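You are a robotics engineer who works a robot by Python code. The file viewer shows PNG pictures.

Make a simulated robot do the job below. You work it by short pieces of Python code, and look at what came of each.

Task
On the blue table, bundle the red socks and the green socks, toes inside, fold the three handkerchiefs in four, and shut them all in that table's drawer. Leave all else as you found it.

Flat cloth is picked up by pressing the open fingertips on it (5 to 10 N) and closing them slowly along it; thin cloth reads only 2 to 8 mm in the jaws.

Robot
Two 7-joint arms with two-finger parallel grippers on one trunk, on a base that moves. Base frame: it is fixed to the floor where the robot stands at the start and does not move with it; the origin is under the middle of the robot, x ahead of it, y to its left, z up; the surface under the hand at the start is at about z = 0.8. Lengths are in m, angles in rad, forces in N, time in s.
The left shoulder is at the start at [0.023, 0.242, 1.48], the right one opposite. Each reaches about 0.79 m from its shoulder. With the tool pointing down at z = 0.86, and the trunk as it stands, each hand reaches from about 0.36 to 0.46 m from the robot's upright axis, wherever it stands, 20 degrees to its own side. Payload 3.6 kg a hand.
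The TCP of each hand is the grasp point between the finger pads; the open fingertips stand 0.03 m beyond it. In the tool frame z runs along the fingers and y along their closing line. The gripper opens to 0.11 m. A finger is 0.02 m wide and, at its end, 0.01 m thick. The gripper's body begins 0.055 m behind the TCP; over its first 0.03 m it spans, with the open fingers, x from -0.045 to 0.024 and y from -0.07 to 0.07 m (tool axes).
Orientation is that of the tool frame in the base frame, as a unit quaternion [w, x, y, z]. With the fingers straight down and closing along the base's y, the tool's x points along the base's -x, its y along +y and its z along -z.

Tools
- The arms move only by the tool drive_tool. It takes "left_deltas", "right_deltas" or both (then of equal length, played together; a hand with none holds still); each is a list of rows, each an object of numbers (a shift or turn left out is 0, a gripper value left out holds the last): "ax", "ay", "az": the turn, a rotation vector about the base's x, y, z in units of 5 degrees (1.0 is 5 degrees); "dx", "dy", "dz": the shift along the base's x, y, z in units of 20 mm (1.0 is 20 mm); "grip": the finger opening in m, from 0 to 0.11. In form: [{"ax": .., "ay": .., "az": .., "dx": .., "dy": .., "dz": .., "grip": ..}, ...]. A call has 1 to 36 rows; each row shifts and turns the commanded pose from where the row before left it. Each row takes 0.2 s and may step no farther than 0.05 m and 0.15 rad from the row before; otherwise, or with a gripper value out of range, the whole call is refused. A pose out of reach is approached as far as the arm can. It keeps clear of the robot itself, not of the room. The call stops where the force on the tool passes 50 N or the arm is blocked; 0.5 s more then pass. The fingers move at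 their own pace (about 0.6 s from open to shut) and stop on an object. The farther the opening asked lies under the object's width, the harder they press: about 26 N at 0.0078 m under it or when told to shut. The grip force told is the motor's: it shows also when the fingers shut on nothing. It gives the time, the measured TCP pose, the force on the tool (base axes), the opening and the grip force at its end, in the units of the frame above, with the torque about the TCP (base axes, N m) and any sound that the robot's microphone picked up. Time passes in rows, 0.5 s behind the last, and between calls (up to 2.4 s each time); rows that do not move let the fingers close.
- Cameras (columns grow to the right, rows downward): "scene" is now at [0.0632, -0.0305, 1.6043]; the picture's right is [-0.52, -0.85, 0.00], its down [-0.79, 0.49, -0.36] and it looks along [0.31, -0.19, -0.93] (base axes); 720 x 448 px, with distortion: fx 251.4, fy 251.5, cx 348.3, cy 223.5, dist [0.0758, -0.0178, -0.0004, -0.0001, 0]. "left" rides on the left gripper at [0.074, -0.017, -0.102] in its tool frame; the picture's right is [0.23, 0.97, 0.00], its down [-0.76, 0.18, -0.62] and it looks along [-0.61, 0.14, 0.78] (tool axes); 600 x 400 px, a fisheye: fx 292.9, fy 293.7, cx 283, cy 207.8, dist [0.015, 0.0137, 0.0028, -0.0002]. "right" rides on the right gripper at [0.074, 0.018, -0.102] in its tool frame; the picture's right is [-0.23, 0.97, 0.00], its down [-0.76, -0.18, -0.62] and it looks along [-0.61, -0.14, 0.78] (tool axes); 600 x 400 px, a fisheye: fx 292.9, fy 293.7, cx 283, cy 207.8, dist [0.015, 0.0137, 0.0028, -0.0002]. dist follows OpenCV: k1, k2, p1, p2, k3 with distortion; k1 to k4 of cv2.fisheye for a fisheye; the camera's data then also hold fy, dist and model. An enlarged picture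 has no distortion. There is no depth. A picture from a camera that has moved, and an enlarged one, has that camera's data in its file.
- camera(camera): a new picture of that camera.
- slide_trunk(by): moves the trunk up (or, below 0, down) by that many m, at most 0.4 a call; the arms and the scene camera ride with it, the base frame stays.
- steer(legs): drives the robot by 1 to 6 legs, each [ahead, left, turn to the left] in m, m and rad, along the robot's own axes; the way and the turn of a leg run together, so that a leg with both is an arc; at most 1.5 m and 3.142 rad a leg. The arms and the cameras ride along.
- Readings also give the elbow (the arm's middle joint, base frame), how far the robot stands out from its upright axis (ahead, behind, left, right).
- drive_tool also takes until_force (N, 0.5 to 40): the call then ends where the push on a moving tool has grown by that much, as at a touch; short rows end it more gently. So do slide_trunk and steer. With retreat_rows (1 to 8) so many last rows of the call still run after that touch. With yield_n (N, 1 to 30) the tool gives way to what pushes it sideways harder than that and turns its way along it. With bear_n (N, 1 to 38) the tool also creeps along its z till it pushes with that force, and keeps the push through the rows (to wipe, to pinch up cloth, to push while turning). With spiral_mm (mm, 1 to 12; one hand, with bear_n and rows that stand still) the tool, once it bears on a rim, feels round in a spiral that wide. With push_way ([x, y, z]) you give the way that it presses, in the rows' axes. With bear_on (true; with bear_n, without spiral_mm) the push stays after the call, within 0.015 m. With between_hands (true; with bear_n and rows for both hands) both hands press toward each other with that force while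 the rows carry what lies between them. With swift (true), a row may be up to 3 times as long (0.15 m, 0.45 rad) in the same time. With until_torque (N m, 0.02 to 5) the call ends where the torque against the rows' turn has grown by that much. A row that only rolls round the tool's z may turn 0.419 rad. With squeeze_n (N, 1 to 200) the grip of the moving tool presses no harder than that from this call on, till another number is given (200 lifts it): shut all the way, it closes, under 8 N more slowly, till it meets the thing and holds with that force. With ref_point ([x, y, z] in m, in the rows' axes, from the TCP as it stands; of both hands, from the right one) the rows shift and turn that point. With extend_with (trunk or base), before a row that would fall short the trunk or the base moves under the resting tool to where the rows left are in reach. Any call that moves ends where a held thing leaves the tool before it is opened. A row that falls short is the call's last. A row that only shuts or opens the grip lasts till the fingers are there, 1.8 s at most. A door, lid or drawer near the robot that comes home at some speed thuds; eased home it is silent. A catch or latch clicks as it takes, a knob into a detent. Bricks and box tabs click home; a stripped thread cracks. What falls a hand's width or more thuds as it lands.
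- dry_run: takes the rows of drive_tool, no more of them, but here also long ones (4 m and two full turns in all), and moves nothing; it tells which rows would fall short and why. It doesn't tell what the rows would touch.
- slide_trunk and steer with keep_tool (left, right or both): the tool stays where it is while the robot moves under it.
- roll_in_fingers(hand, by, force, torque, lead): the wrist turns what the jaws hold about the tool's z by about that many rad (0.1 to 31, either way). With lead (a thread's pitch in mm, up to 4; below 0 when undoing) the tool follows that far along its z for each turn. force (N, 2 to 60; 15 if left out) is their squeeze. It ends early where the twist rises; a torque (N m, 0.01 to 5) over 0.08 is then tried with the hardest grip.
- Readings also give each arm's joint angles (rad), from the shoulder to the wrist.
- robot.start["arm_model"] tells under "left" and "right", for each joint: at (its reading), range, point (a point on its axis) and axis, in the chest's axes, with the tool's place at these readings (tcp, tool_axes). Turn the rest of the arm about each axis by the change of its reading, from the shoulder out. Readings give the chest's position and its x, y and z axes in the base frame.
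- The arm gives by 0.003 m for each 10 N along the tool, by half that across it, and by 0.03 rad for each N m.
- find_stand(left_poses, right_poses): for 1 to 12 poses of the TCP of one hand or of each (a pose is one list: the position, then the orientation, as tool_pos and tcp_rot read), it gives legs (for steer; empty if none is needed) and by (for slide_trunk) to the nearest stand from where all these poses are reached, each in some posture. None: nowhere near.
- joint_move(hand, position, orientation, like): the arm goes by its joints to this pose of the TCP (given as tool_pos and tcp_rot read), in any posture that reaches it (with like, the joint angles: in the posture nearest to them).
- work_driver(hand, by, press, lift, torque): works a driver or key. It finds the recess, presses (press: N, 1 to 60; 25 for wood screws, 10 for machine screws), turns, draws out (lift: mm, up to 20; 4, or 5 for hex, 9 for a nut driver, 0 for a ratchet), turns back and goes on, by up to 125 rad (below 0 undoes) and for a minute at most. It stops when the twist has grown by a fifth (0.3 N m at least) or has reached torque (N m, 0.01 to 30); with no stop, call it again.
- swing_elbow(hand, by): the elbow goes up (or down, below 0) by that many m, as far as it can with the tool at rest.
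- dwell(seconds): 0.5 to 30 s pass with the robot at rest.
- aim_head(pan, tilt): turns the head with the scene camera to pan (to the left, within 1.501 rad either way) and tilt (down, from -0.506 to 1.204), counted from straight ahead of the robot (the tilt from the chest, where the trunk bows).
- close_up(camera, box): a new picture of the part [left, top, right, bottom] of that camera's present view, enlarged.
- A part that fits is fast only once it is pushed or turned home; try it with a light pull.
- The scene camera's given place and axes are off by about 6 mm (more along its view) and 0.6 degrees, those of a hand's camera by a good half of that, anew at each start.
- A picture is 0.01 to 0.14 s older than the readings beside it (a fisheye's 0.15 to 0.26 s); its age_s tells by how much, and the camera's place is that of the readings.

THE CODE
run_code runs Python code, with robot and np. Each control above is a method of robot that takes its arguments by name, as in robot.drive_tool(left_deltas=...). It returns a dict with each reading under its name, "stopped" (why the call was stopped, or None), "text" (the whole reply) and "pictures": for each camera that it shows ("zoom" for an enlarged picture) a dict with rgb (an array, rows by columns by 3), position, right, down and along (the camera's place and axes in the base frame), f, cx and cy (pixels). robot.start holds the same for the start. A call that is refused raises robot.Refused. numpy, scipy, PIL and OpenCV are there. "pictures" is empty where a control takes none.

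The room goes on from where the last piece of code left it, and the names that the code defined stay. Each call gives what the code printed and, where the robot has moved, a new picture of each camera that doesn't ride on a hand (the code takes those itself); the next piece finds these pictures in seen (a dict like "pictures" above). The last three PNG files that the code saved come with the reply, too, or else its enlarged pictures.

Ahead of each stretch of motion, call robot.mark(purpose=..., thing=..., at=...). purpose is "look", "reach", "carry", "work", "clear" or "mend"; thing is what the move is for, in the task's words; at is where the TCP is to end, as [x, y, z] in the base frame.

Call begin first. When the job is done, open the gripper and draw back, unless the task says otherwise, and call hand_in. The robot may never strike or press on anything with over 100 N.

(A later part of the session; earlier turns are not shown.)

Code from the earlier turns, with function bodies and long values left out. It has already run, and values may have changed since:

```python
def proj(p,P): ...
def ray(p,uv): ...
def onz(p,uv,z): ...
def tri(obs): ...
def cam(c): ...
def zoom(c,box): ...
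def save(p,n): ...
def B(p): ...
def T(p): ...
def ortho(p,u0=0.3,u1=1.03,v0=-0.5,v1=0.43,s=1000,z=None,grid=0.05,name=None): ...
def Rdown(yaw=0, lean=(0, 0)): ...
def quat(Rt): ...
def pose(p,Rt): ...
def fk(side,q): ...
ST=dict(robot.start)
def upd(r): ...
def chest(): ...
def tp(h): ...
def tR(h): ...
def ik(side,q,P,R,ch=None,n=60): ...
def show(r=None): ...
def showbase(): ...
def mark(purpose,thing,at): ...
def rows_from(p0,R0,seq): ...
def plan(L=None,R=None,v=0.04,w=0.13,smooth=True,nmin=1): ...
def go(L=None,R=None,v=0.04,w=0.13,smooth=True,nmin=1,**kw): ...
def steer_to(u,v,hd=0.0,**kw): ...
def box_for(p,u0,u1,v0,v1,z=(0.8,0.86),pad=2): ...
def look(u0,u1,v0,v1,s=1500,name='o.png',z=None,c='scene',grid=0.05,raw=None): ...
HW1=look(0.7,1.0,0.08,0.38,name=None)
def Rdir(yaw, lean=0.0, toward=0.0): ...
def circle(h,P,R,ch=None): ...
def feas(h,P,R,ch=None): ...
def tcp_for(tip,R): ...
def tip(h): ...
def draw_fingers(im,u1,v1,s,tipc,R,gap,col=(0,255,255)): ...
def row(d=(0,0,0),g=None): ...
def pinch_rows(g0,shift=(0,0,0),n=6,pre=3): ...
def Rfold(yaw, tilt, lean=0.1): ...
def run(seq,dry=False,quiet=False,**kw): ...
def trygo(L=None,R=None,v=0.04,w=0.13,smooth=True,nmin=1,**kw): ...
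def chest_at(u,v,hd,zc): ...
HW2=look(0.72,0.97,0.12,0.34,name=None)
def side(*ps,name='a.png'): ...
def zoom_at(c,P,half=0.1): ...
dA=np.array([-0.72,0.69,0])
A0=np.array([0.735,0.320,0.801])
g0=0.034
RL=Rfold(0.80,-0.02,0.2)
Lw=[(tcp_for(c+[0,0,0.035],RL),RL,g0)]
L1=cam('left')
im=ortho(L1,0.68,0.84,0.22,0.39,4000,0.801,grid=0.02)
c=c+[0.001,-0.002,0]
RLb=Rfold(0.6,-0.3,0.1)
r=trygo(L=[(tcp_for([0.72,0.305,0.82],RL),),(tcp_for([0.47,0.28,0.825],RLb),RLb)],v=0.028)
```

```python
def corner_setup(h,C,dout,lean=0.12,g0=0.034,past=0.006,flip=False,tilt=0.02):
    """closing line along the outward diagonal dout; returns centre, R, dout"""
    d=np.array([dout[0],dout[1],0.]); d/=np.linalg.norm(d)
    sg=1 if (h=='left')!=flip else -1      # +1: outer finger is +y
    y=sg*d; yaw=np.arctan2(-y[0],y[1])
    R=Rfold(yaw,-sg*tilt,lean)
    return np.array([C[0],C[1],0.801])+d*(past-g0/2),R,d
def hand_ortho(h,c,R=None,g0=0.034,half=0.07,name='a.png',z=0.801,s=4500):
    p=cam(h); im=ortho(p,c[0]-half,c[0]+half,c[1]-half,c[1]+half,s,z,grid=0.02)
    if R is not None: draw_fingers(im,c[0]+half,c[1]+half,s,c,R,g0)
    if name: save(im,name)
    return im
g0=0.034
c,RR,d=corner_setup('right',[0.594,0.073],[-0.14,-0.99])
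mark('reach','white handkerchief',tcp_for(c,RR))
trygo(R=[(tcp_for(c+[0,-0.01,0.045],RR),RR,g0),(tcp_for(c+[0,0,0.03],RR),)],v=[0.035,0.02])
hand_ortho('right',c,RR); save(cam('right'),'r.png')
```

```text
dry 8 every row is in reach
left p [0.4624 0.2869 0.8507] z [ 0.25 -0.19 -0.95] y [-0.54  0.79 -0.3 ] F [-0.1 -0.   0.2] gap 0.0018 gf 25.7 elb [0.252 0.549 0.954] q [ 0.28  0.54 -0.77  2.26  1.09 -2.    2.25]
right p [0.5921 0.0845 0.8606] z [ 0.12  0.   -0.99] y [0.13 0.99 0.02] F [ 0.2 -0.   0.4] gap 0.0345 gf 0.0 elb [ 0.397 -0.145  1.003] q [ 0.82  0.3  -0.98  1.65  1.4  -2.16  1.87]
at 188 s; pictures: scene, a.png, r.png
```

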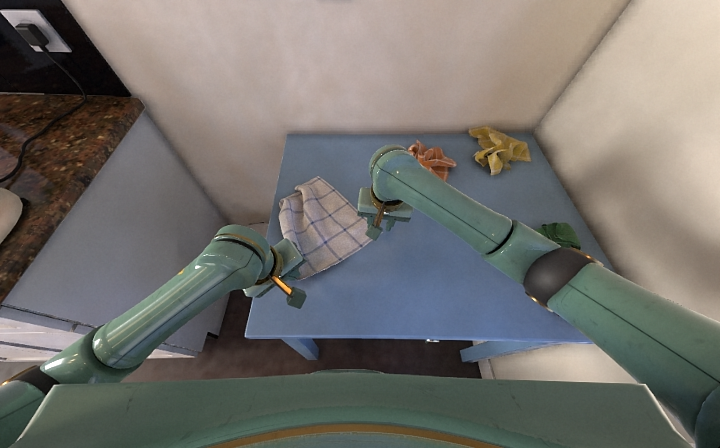

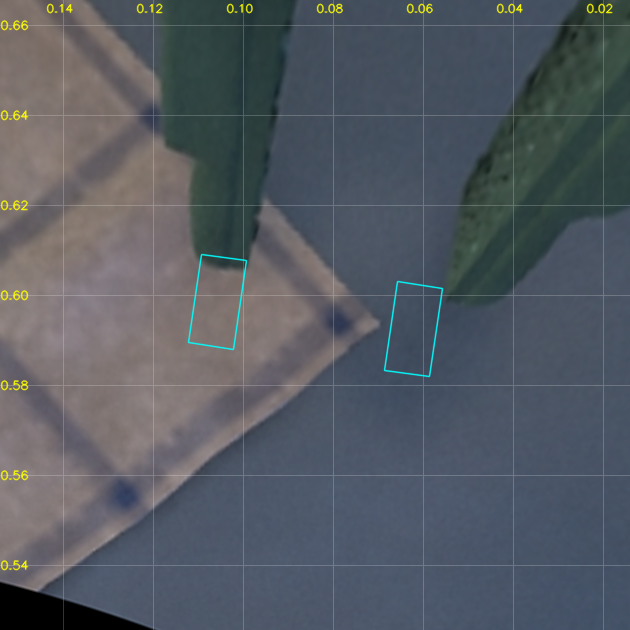

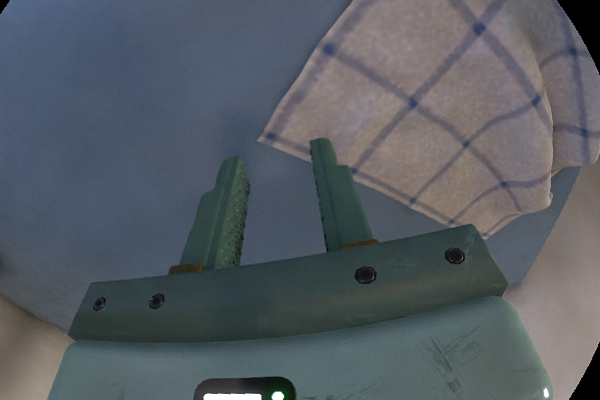

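```python
def pinch_at(h,c,R,d,g0=0.034,sh=0.012,thing='',F=7):
    go(**{h[0].upper():[(tcp_for(c-R[:,2]*0.008,R),R,g0)]},v=0.018,quiet=True)
    mark('work',thing,tp(h))
    r=upd(robot.drive_tool(**{h+'_deltas':pinch_rows(g0,-sh*d,n=6,pre=6)},bear_n=F)); show(r); print('tip',tip(h)); return r
c=c+[0,-0.003,0]
pinch_at('right',c,RR,d,thing='white handkerchief')
save(zoom('right',[160,60,420,240]),'r.png')
print(np.linalg.norm(tip('left')-tip('right')))
RLh=Rfold(0.785,-0.4,0.12); RRh=Rfold(-0.785,0.4,0.12)
def two(u,z,vc,hw,RL=None,RR=None):
    RL=RLh if RL is None else RL; RR=RRh if RR is None else RR
    return (tcp_for([u,vc+hw,z],RL),RL),(tcp_for([u,vc-hw,z],RR),RR)
def pairs(ws): return dict(L=[w[0] for w in ws],R=[w[1] for w in ws])
vc=0.17;hw=0.112
ws=[two(0.56,0.90,vc+0.01,hw),two(0.58,1.02,vc,hw),two(0.55,1.08,vc,hw),two(0.53,1.08,vc,hw),two(0.62,1.0,vc,hw),two(0.75,0.90,vc,hw),two(0.68,0.92,vc,hw),two(0.58,0.82,vc,hw)]
go(**pairs(ws),dry=True)
for w in ws: print(feas('left',*w[0]),'\n',feas('right',*w[1]))
```

```text
left p [0.4623 0.287  0.8506] z [ 0.25 -0.19 -0.95] y [-0.54  0.79 -0.3 ] F [0. 0. 0.] gap 0.0018 gf 25.7 elb [0.252 0.549 0.954] q [ 0.28  0.54 -0.77  2.26  1.09 -2.    2.25]
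right p [0.594  0.0916 0.8308] z [ 0.12  0.   -0.99] y [0.14 0.99 0.02] F [-0.4 -1.5  6.6] gap 0.0 gf 20.6 elb [ 0.391 -0.134  0.995] q [ 0.79  0.26 -1.    1.56  1.29 -2.05  1.78]
tip [0.5976 0.0916 0.801 ]
0.229744599986898
dry 28 every row is in reach
l d=0.328 worst=0.119 err=0.000 elb=[0.32 0.53 0.97] q=[ 0.51  0.47 -0.64  2.19  1.29 -2.16  2.45] 
 r d=0.336 worst=-0.256 err=0.000 elb=[ 0.34 -0.2   0.98] q=[ 0.62  0.47 -0.81  2.16  1.28 -2.12  2.57]
l d=0.326 worst=0.114 err=0.000 elb=[0.41 0.54 1.05] q=[ 0.94  0.5  -0.72  2.2   1.87 -2.49  2.92] 
 r d=0.328 worst=-0.266 err=0.000 elb=[ 0.42 -0.22  1.07] q=[ 1.04  0.54 -0.85  2.19  1.81 -2.34  2.9 ]
l d=0.302 worst=0.108 err=0.000 elb=[0.43 0.59 1.17] q=[ 1.41  0.7  -1.05  2.29  2.02 -2.16  3.  ] 
 r d=0.305 worst=-0.270 err=0.000 elb=[ 0.44 -0.26  1.19] q=[ 1.49  0.69 -1.14  2.28  1.99 -2.08  3.  ]
l d=0.283 worst=0.104 err=0.000 elb=[0.43 0.6  1.21] q=[ 1.57  0.77 -1.22  2.36  1.98 -1.98  3.  ] 
 r d=0.286 worst=-0.272 err=0.000 elb=[ 0.44 -0.27  1.23] q=[ 1.67  0.74 -1.34  2.35  1.95 -1.89  3.  ]
l d=0.365 worst=0.127 err=0.000 elb=[0.41 0.52 1.03] q=[ 0.89  0.42 -0.66  2.04  1.69 -2.42  2.69] 
 r d=0.368 worst=-0.256 err=0.000 elb=[ 0.42 -0.2   1.05] q=[ 0.97  0.47 -0.78  2.03  1.67 -2.29  2.69]
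l d=0.507 worst=0.202 err=0.000 elb=[0.42 0.46 1.03] q=[ 0.92  0.22 -0.61  1.34  1.14 -1.8   1.92] 
 r d=0.509 worst=-0.187 err=0.000 elb=[ 0.43 -0.13  1.04] q=[ 0.96  0.24 -0.72  1.33  1.18 -1.75  1.97]
l d=0.436 worst=0.157 err=0.000 elb=[0.39 0.49 1.  ] q=[ 0.78  0.31 -0.61  1.72  1.27 -2.05  2.2 ] 
 r d=0.438 worst=-0.229 err=0.000 elb=[ 0.4  -0.17  1.02] q=[ 0.85  0.35 -0.72  1.71  1.29 -1.97  2.25]
l d=0.384 worst=0.134 err=0.000 elb=[0.3  0.52 0.95] q=[ 0.43  0.43 -0.69  1.96  0.99 -1.8   2.17] 
 r d=0.387 worst=-0.250 err=0.000 elb=[ 0.32 -0.2   0.97] q=[ 0.51  0.47 -0.81  1.95  1.   -1.76  2.26]
at 191 s; pictures: scene, r.png
```

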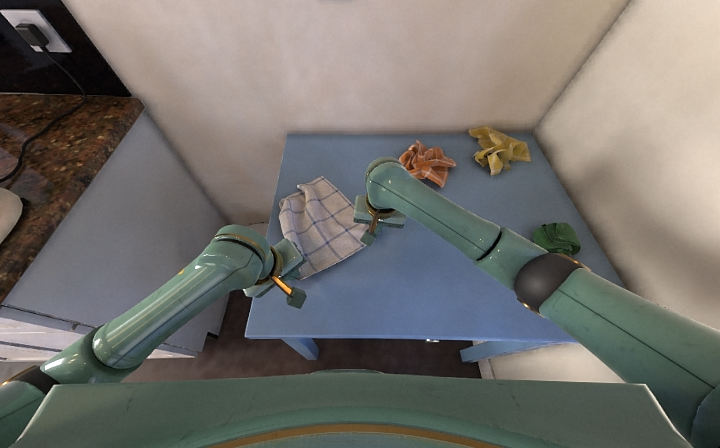

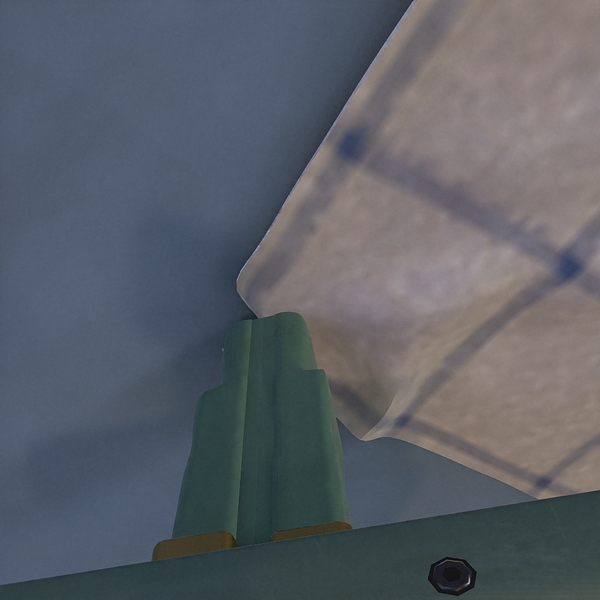

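```python
print(T(ST['right_ft_torque']))
mark('mend','white handkerchief',tp('right')+[0,-0.012,0.025])
c2,RR,d=corner_setup('right',[0.594,0.070],[-0.14,-0.99],tilt=0.07)
go(R=[(tp('right')+[0,0,0.012],),(tcp_for(c2+[0,0,0.028],RR),RR,g0)],v=0.012,nmin=2)
hand_ortho('right',c2,RR); save(zoom('right',[160,60,420,240]),'r.png')
```

```text
[-0.0217  0.023   0.01  ]
left p [0.4624 0.2872 0.8507] z [ 0.25 -0.19 -0.95] y [-0.54  0.79 -0.3 ] F [ 0.2 -0.1  0.1] gap 0.0018 gf 26.0 elb [0.252 0.549 0.954] q [ 0.28  0.54 -0.77  2.26  1.09 -2.    2.25]
right p [0.5914 0.0795 0.8566] z [ 0.13  0.05 -0.99] y [0.14 0.99 0.07] F [-0.1 -0.2  0. ] gap 0.034 gf 0.0 elb [ 0.39  -0.155  0.999] q [ 0.79  0.32 -0.96  1.67  1.37 -2.09  1.82]
at 193 s; pictures: scene, a.png, r.png
```

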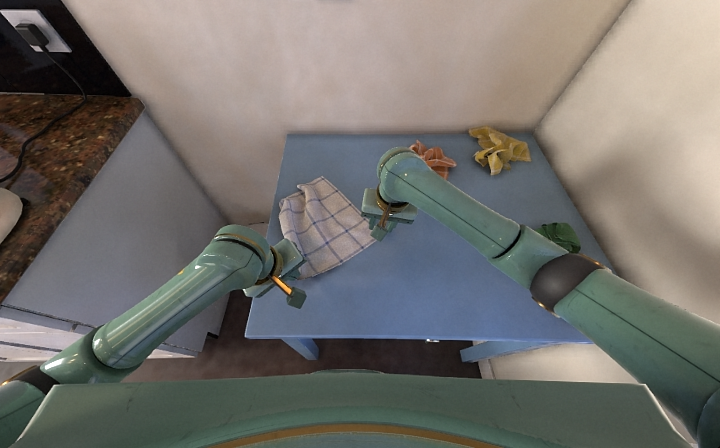

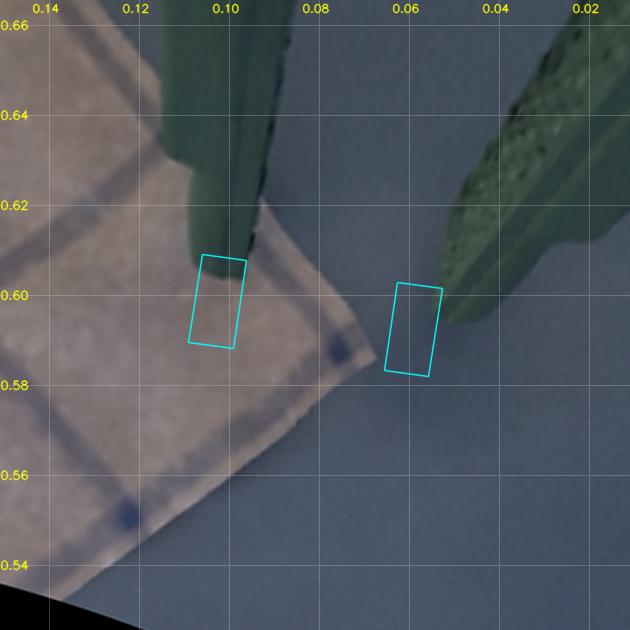

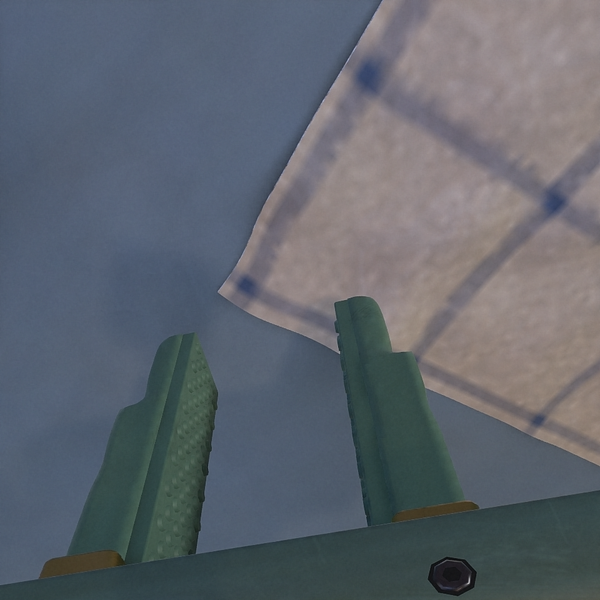

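```python
g0=0.038
c,RR,d=corner_setup('right',[0.586,0.068],[-0.2,-0.98],lean=0.0,g0=g0,tilt=0.04,past=0.007)
mark('mend','white handkerchief',tcp_for(c,RR))
go(R=[(tcp_for(c-RR[:,2]*0.008,RR),RR,g0)],v=0.018,quiet=True)
r=upd(robot.drive_tool(right_deltas=[{}]*6,bear_n=7)); print(tip('right'),T(ST['right_force']),tR('right').T@T(ST['right_ft_torque']))
save(zoom('right',[160,60,420,240]),'l.png')
r=upd(robot.drive_tool(right_deltas=pinch_rows(g0,-0.012*d,n=7,pre=1),bear_n=7)); show(r); print(tip('right'))
save(zoom('right',[160,60,420,240]),'r.png')
```

```text
[0.5878 0.0811 0.8001] [-2.1722  0.6493  8.8   ] [0.2278 0.0051 0.0311]
left p [0.4621 0.2869 0.8508] z [ 0.25 -0.19 -0.95] y [-0.54  0.79 -0.3 ] F [ 0.2 -0.7 -0.4] gap 0.0018 gf 26.6 elb [0.252 0.549 0.954] q [ 0.28  0.54 -0.77  2.26  1.09 -2.    2.25]
right p [0.5898 0.0908 0.8299] z [ 0.01  0.04 -1.  ] y [0.2  0.98 0.04] F [-0.9 -1.9  7.2] gap 0.0016 gf 25.9 elb [ 0.396 -0.132  0.998] q [ 0.8   0.25 -0.96  1.5   1.42 -2.08  1.82]
[0.5901 0.0919 0.7999]
at 197 s; pictures: scene, l.png, r.png
```

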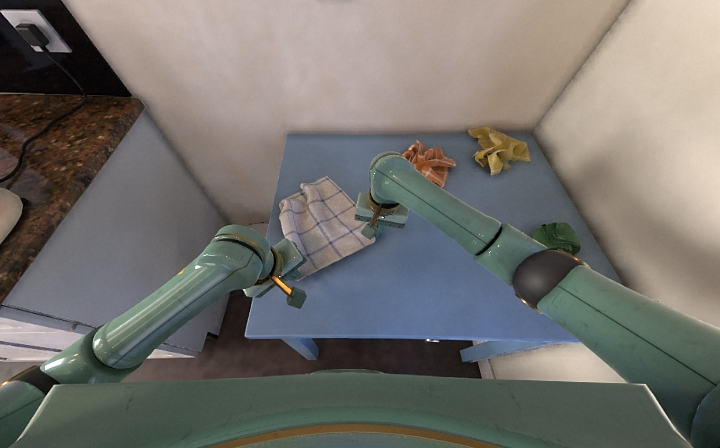

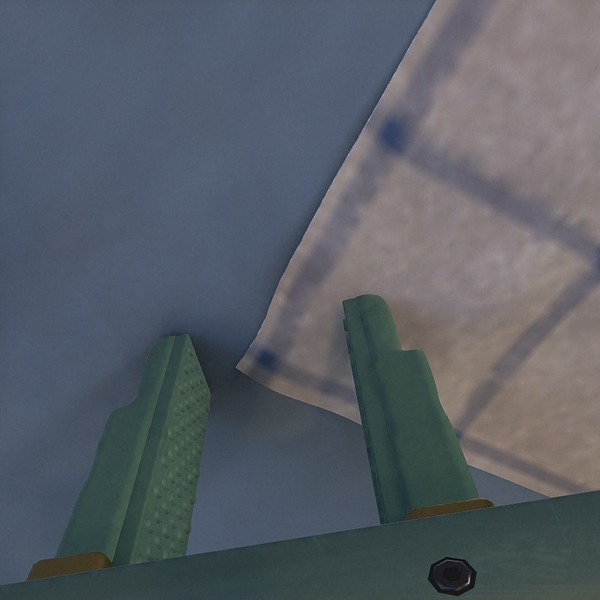

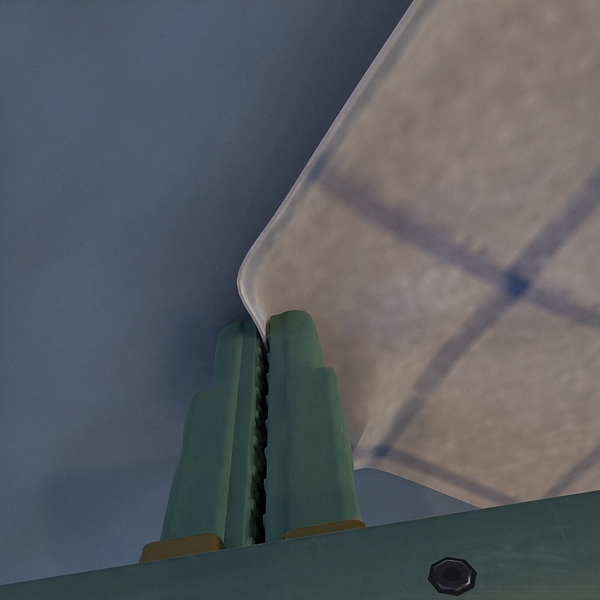

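```python
RLh=Rfold(0.65,-0.4,0.12); RRh=Rfold(-0.65,0.4,0.12)
vc=0.17;hw=0.112
w0=((tcp_for([0.50,0.285,0.85],tR('left')),),(tcp_for([0.575,0.075,0.84],Rfold(-0.35,0.15,0.05)),Rfold(-0.35,0.15,0.05)))
ws=[w0,two(0.56,0.92,vc+0.005,hw),two(0.58,1.02,vc,hw),two(0.56,1.085,vc,hw),two(0.53,1.085,vc,hw)]
mark('work','white handkerchief',ws[-1][0][0])
trygo(**pairs(ws),v=[0.025,0.03,0.035,0.03,0.015])
save(cam('left'),'l.png'); save(cam('right'),'r.png')
save(zoom('scene',[200,60,500,330]),'a.png')
```

```text
dry 14 every row is in reach
left p [0.5198 0.2883 1.1135] z [ 0.33 -0.23 -0.91] y [-0.56  0.73 -0.39] F [ 0.1 -0.2 -0.1] gap 0.0018 gf 26.0 elb [0.43  0.592 1.162] q [ 1.37  0.71 -0.97  2.35  2.09 -2.19  2.92]
right p [0.5212 0.0511 1.1106] z [ 0.32  0.24 -0.91] y [0.56 0.73 0.39] F [-0.1  0.   0.1] gap 0.0016 gf 25.9 elb [ 0.438 -0.254  1.159] q [ 1.36  0.68 -0.98  2.33  2.08 -2.19  2.94]
at 202 s; pictures: scene, l.png, r.png, a.png
```

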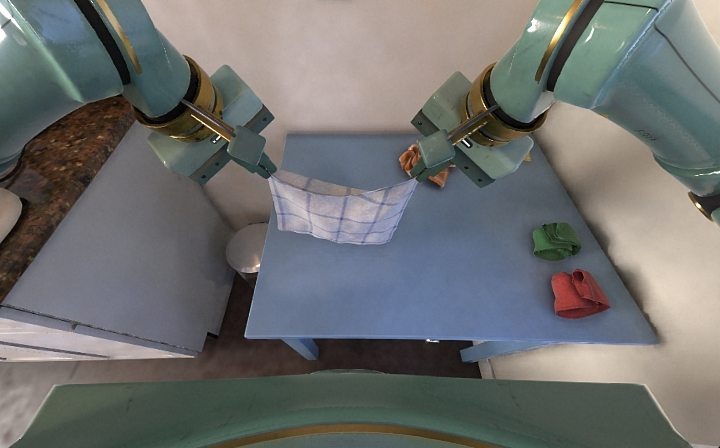

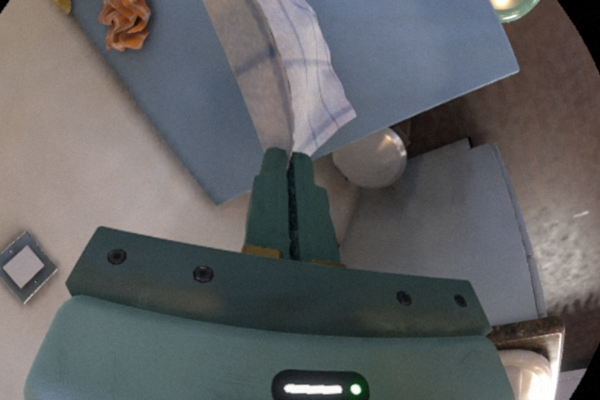

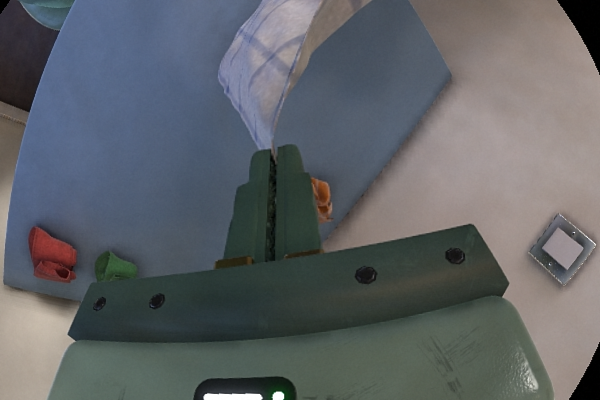

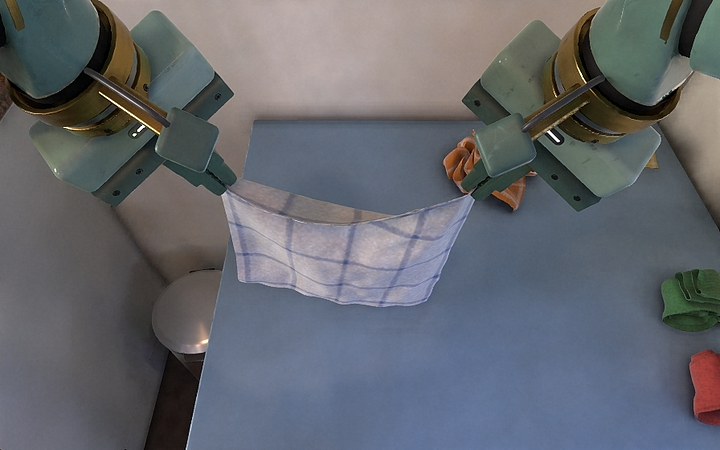

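```python
hw=0.116
ws=[two(0.53,1.07,vc,hw),two(0.56,1.04,vc,hw),two(0.65,0.975,vc,hw),two(0.75,0.905,vc,hw)]
mark('work','white handkerchief',ws[-1][0][0])
trygo(**pairs(ws),v=[0.012,0.018,0.022,0.022])
H1=look(0.42,0.86,-0.03,0.37,1800,'a.png',z=0.801,raw='b.png')
side(cam('left'),cam('right'),name='l.png')
```

```text
dry 17 every row is in reach
left p [0.7408 0.2932 0.9316] z [ 0.33 -0.24 -0.92] y [-0.55  0.74 -0.39] F [ 0.3 -0.5  0.3] gap 0.0018 gf 26.0 elb [0.437 0.488 1.055] q [ 1.02  0.33 -0.79  1.32  1.32 -1.69  1.81]
right p [0.7398 0.0467 0.9319] z [ 0.33  0.24 -0.91] y [0.56 0.73 0.39] F [-0.2  0.   0.2] gap 0.0016 gf 26.7 elb [ 0.439 -0.156  1.055] q [ 1.02  0.32 -0.82  1.32  1.31 -1.68  1.84]
at 206 s; pictures: scene, a.png, b.png, l.png
```

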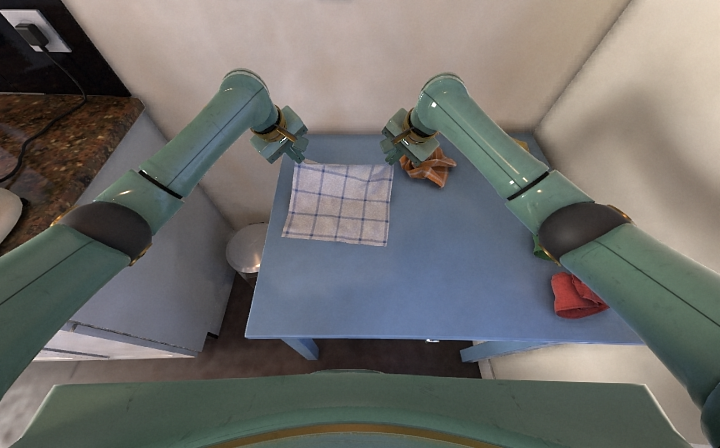

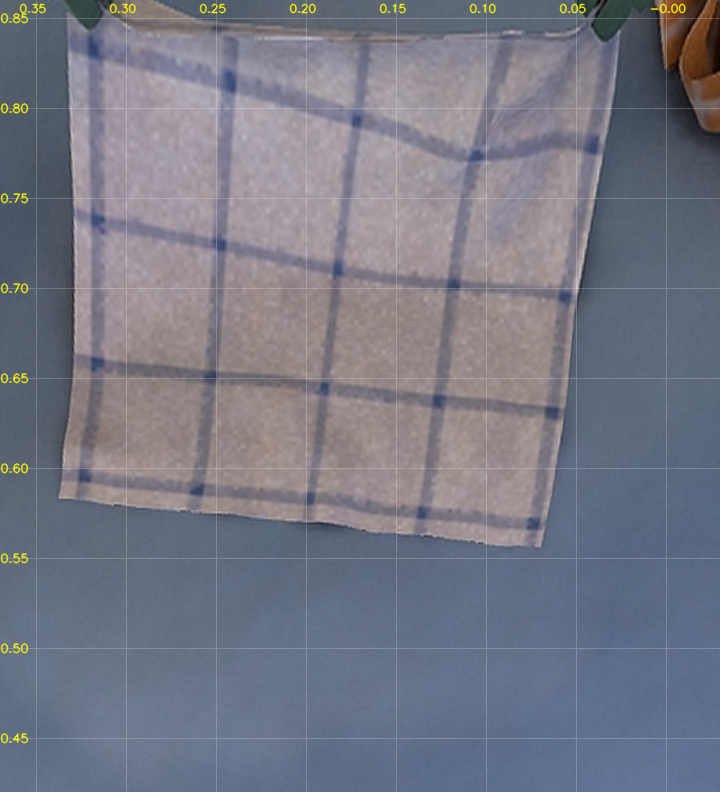

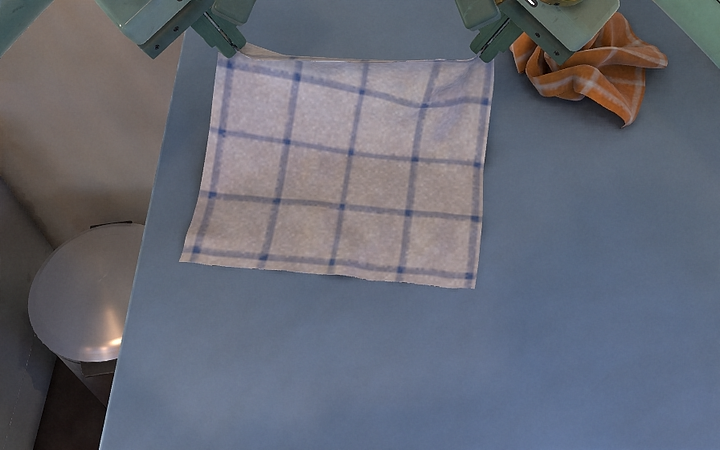

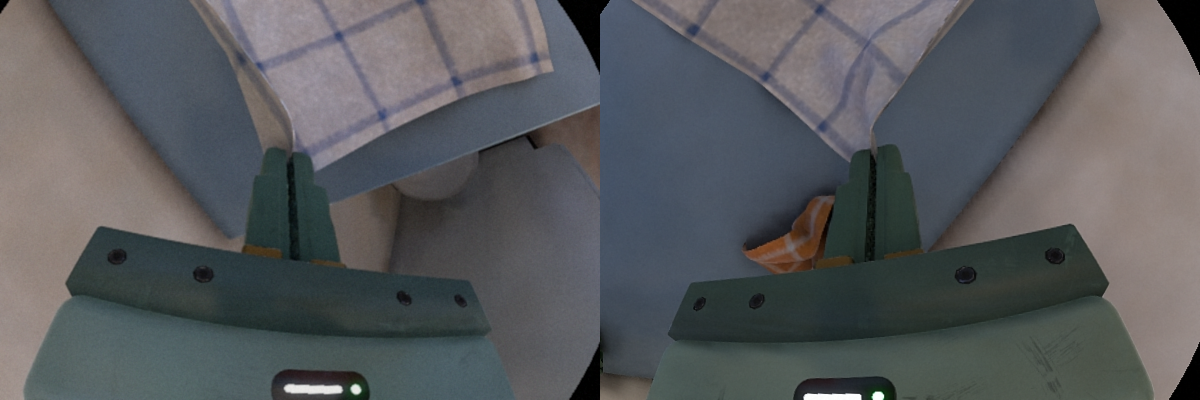

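```python
save(zoom('left',[180,30,420,220]),'l.png'); save(zoom('right',[160,30,400,220]),'r.png')
a=zoom_at('scene',tip('left'),0.05); b=zoom_at('scene',tip('right'),0.05); side(a,b)
Lc=cam('left');Rc_=cam('right');Sc=cam('scene')
for nm,uvL,uvS in (('s4',[317,152],[231,65]),('s3',[383,116],[221,131]),('s2',[457,82],[211,194]),('D',[552,71],[180,261])):
    X,er=tri([(Lc,uvL),(H1,uvS)]); print(nm,T(X),er)
for nm,uvL,uvS in (('s4',[221,127],[486,101]),('s3',[166,77],[480,163]),('s2',[93,31],[476,217])):
    X,er=tri([(Rc_,uvL),(H1,uvS)]); print(nm,T(X),er)
print(tip('left'),tip('right'))
```

```text
s4 [0.7303 0.2889 0.9019] [array([0. , 0.1]), array([ 0.1, -0. ])]
s3 [0.7117 0.3064 0.8317] [array([1.2, 2.2]), array([1.8, 0.2])]
s2 [0.6567 0.3143 0.8032] [array([1.3, 2.6]), array([2.2, 0.2])]
D [0.5856 0.3357 0.7971] [array([0.9, 2.2]), array([1.9, 0.3])]
s4 [0.7283 0.049  0.8579] [array([ 2.3, -4.6]), array([ 3.3, -0.6])]
s3 [0.6919 0.0521 0.8079] [array([ 1.6, -2.6]), array([ 2.2, -0.1])]
s2 [0.6306 0.0593 0.8039] [array([ 2.6, -4.3]), array([ 3.6, -0.1])]
[0.7506 0.2861 0.9041] [0.7498 0.0538 0.9045]
at 206 s; pictures: l.png, r.png, a.png
```

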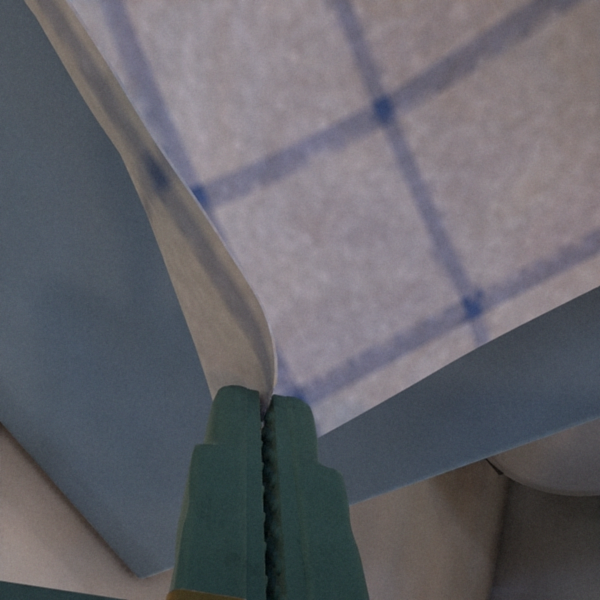

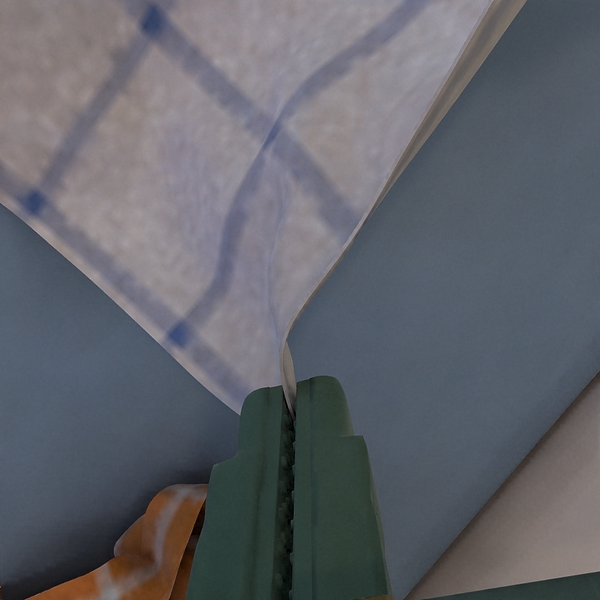

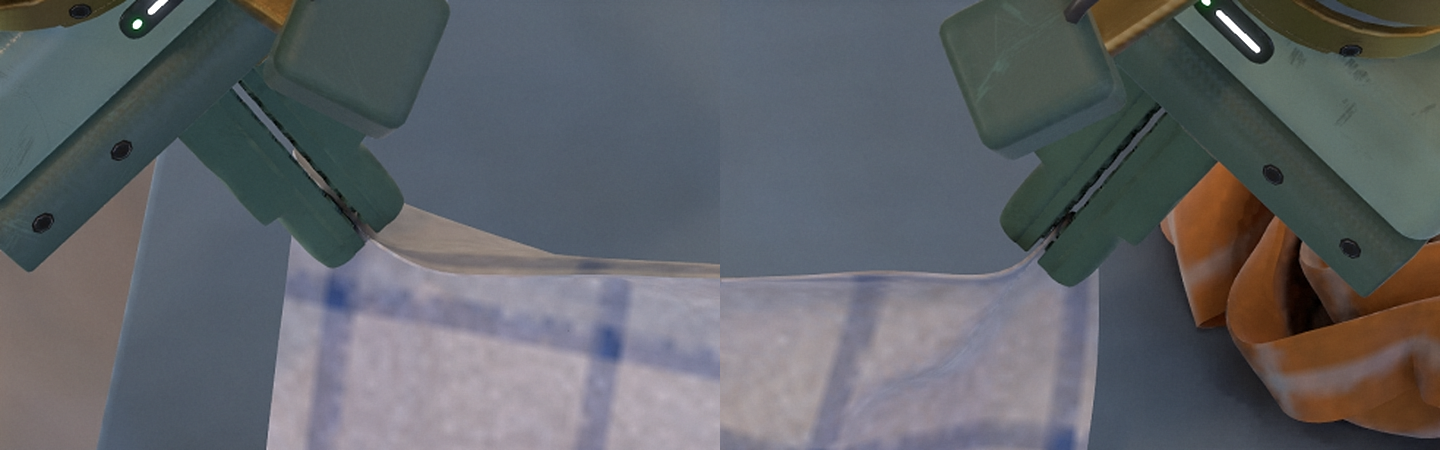

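```python
tl=np.array([0.620,0.315,0.812]); tr=np.array([0.580,0.085,0.812])
RLe=Rfold(0.55,-0.7,0.1); RRe=Rfold(-0.8,0.7,0.1)
RLm=Rfold(0.6,-0.55,0.1); RRm=Rfold(-0.72,0.55,0.1)
Lw=[(tcp_for([0.712,0.303,0.890],RLh),RLh),(tcp_for([0.660,0.311,0.860],RLm),RLm),(tcp_for(tl+[0.008,0,0.014],RLe),RLe)]
Rw=[(tcp_for([0.700,0.072,0.900],RRh),RRh),(tcp_for([0.630,0.081,0.868],RRm),RRm),(tcp_for(tr+[0.008,0,0.014],RRe),RRe)]
mark('work','white handkerchief',tcp_for(tl,RLe))
trygo(L=Lw,R=Rw,v=[0.02,0.02,0.015])
H1=look(0.50,0.78,0.02,0.38,2400,'a.png',z=0.801)
side(zoom('left',[130,10,470,240]),zoom('right',[110,10,450,240]),name='l.png')
```

```text
dry 13 every row is in reach
left p [0.6148 0.3297 0.8488] z [ 0.42 -0.49 -0.76] y [-0.4   0.65 -0.64] F [ 0.2 -0.8  0.5] gap 0.0018 gf 26.6 elb [0.293 0.584 0.991] q [ 0.45  0.66 -0.65  1.8   1.2  -1.13  1.51]
right p [0.572  0.0734 0.8501] z [ 0.52  0.37 -0.76] y [0.56 0.53 0.64] F [0.  0.4 0.4] gap 0.0016 gf 26.8 elb [ 0.289 -0.22   0.965] q [ 0.42  0.54 -0.84  2.    0.73 -1.29  2.17]
at 210 s; pictures: scene, a.png, l.png
```

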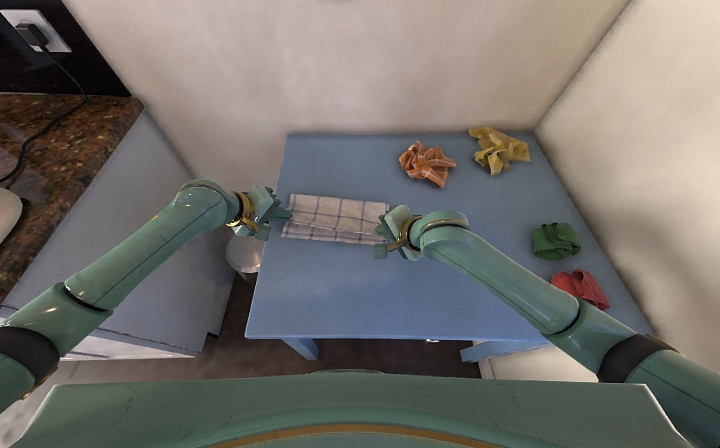

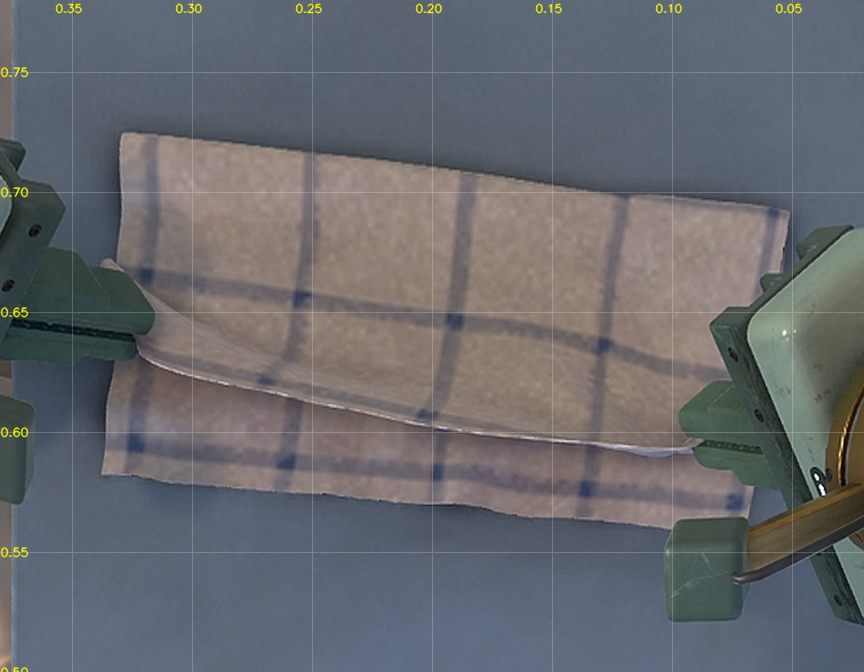

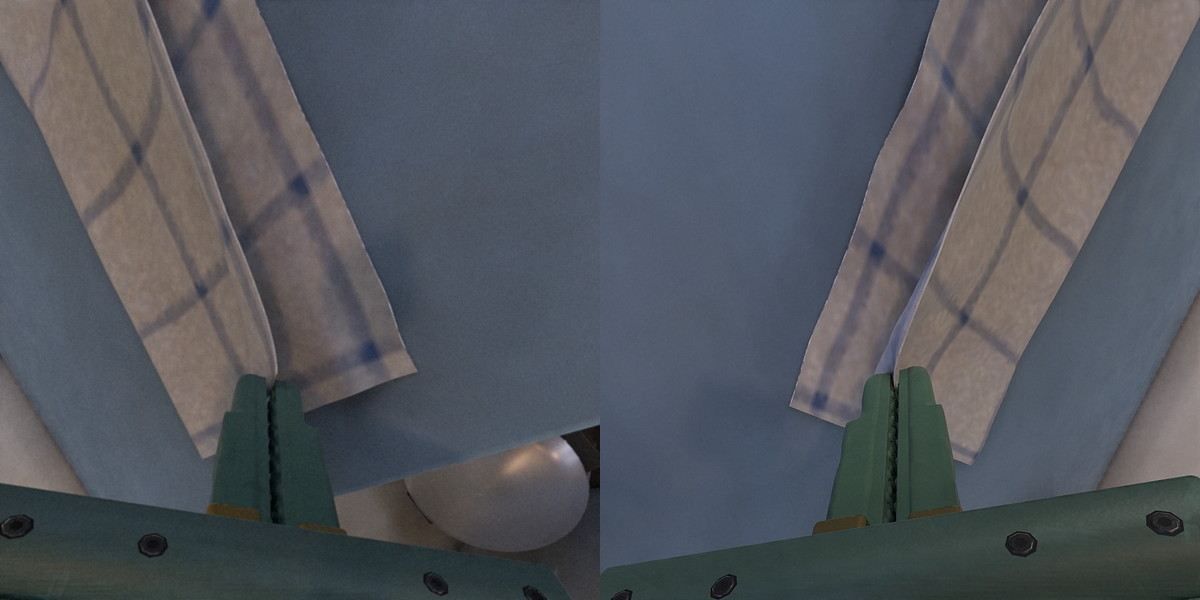

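```python
tl=np.array([0.621,0.315,0.813]); tr=np.array([0.581,0.085,0.813])
go(L=[(tcp_for(tl,RLe),)],R=[(tcp_for(tr,RRe),)],v=0.008,quiet=True)
dl=np.array([-0.6,0.8,0]); dr=np.array([-0.72,-0.69,0])
def release_ws(t,d,R,Rend,pend,g=0.038):
    return [(tcp_for(t+d*0.002+[0,0,0.003],R),R,0.012),(tcp_for(t+d*0.003+[0,0,0.004],R),),(tcp_for(t+d*0.028+[0,0,0.013],R),),(tcp_for(t+d*0.045+[0,0,0.03],R),R,g),(pend,Rend)]
mark('clear','white handkerchief',[0.60,0.39,0.91])
trygo(L=release_ws(tl,dl,RLe,Rfold(0.3,-0.3,0.1),[0.60,0.39,0.91]),R=release_ws(tr,dr,RRe,Rfold(-0.3,0.3,0.1),[0.56,0.0,0.91]),v=[0.01,0.002,0.014,0.025,0.03])
H1=look(0.50,0.78,0.02,0.38,2400,'a.png',z=0.803)
side(zoom('left',[30,10,470,240]),zoom('right',[110,10,550,240]),name='l.png')
```

```text
dry 10 every row is in reach
left p [0.6005 0.3898 0.9107] z [ 0.18 -0.25 -0.95] y [-0.29  0.91 -0.3 ] F [0.2 0.1 0. ] gap 0.038 gf 0.0 elb [0.344 0.619 1.058] q [ 0.78  0.82 -0.81  1.87  1.61 -1.72  1.61]
right p [ 0.5598 -0.0001  0.9099] z [ 0.19  0.25 -0.95] y [0.28 0.91 0.3 ] F [0.  0.1 0.3] gap 0.0377 gf 0.0 elb [ 0.35  -0.276  1.045] q [ 0.78  0.76 -0.91  2.04  1.52 -1.76  1.86]
at 213 s; pictures: scene, a.png, l.png
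```

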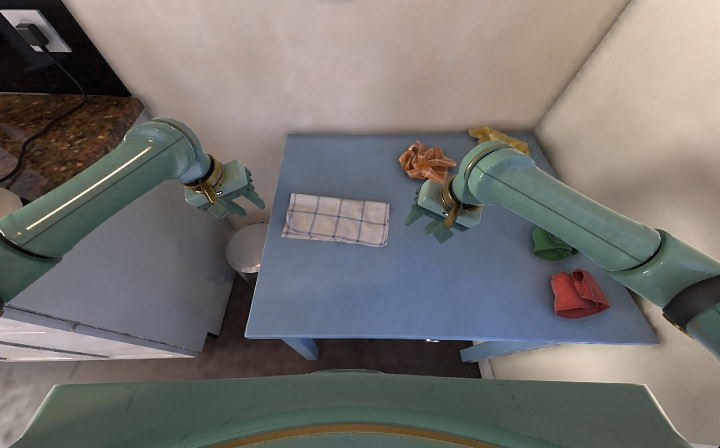

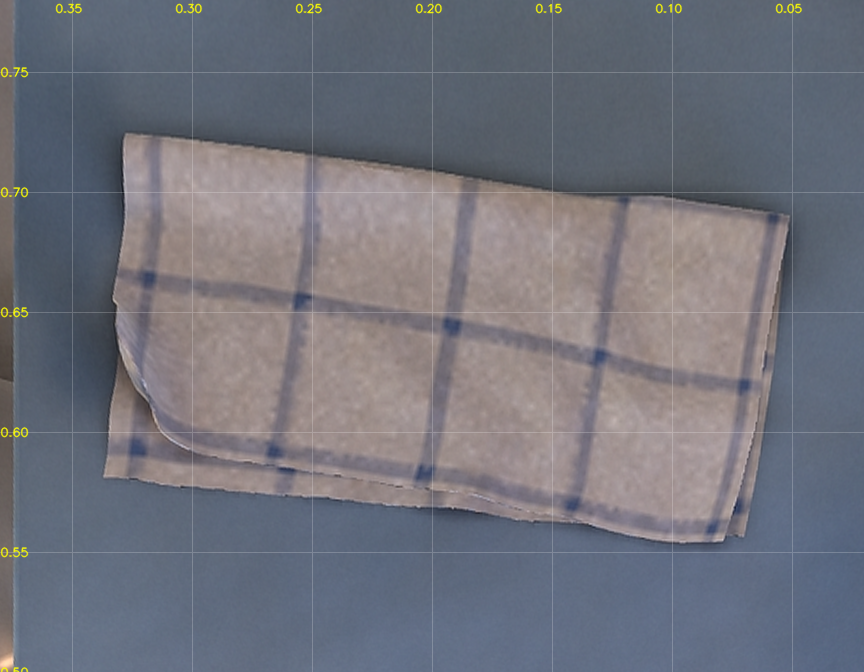

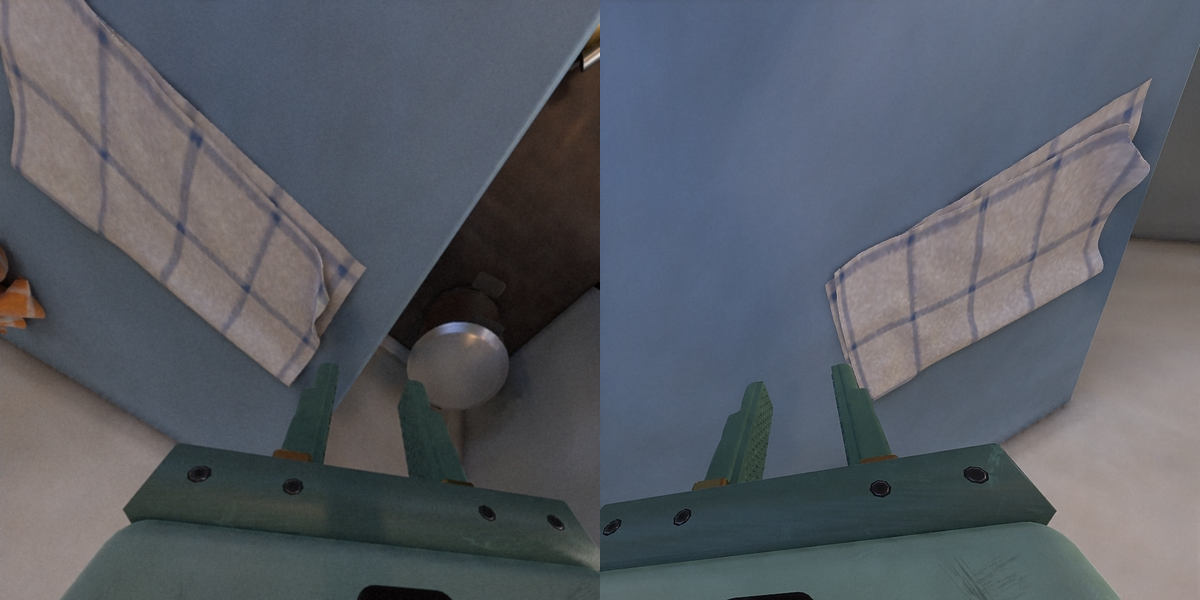

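```python
P=[0.61,0.315,0.805]
save(zoom_at('scene',P,0.05),'a.png'); side(zoom_at('left',P,0.06),zoom_at('right',P,0.06),name='b.png')
```

```text
at 213 s; pictures: a.png, b.png
```

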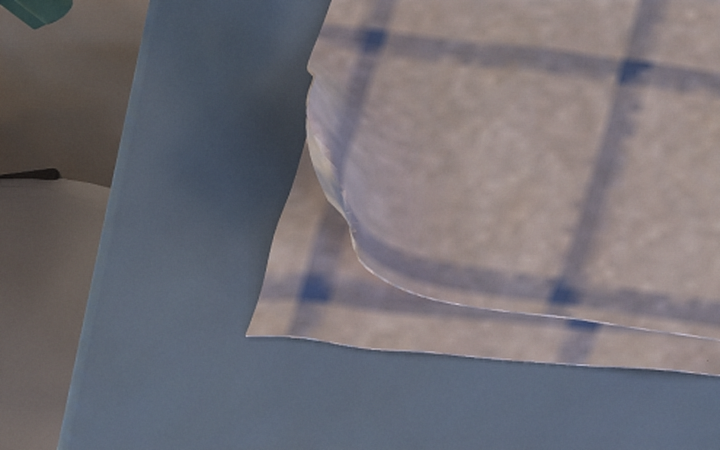

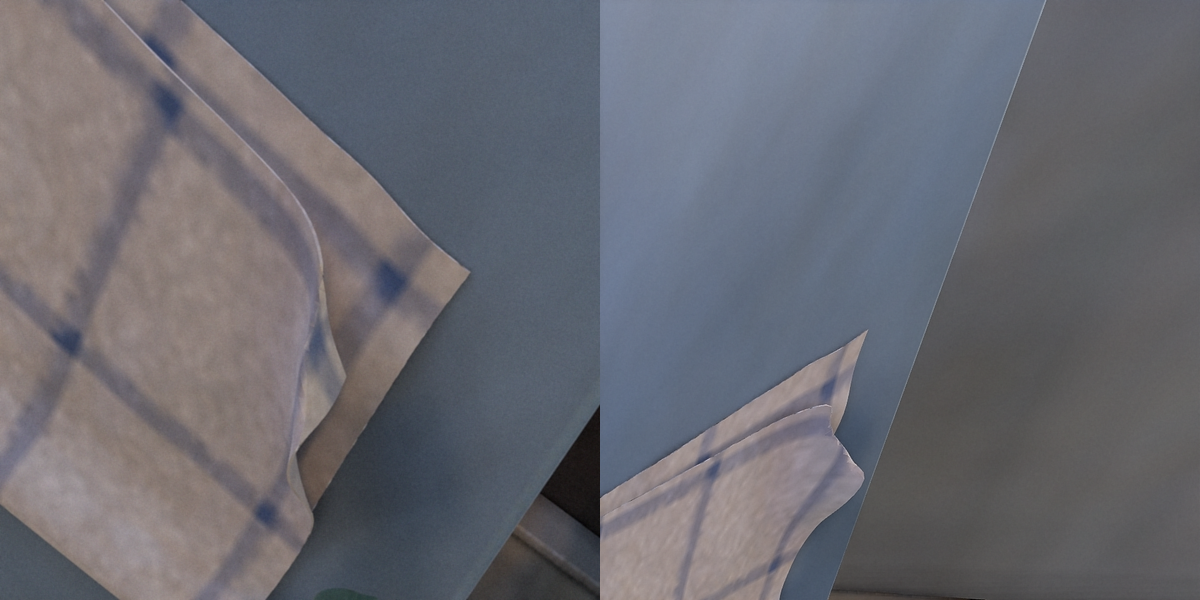

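```python
g0=0.03
c,RL,d=corner_setup('left',[0.664,0.328],[0.06,1.0],lean=0.0,g0=g0,tilt=0.09,past=0.008)
for tl_,ln in ((0.6,0.25),(0.45,0.3),(0.3,0.3),(0.2,0.3)):
    Ra=Rfold(-0.08,0.1,0.1); Rb=Rfold(-0.1,tl_*0.6,ln*0.7); Rc=Rfold(-0.13,tl_,ln)
    Lw=[(tcp_for(c+[0,0,0.03],RL),RL),(tcp_for(c,RL),),(tcp_for([0.660,0.28,0.86],Ra),Ra),(tcp_for([0.652,0.20,0.90],Rb),Rb),(tcp_for([0.642,0.12,0.865],Rc),Rc),(tcp_for([0.637,0.078,0.815],Rc),Rc),(tcp_for([0.635,0.055,0.83],Rc),Rc)]
    Rw=[([0.55,-0.06,0.92],),([0.55,-0.15,0.93],)]+[(None,)]*5
    print(tl_,ln); go(L=Lw,R=Rw,dry=True)
```

```text
0.6 0.25
dry 18 left hand would fall short: row 16, 17, 18 (row 16: joint 2 at its end (1 is at the shoulder); short by 0.031 m and 0.0 rad; no clear posture reaches the last pose from here; it does with the base -0.071 m ahead and -0.071 to the left and the trunk moved by -0
0.45 0.3
dry 18 left hand would fall short: row 17, 18 (row 17: joint 2 at its end (1 is at the shoulder); short by 0.015 m and 0.0 rad; the last pose is in reach with the trunk moved by -0.2 m; with extend_with the robot looks for a place from which the rows are in reach)
0.3 0.3
dry 18 left hand would fall short: row 18 (row 18: joint 2 at its end (1 is at the shoulder); short by 0.005 m and 0.0 rad; the last pose is in reach with the trunk moved by -0.2 m; with extend_with the robot looks for a place from which the rows are in reach)
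0.2 0.3
dry 18 every row is in reach
at 213 s; pictures: scene
```

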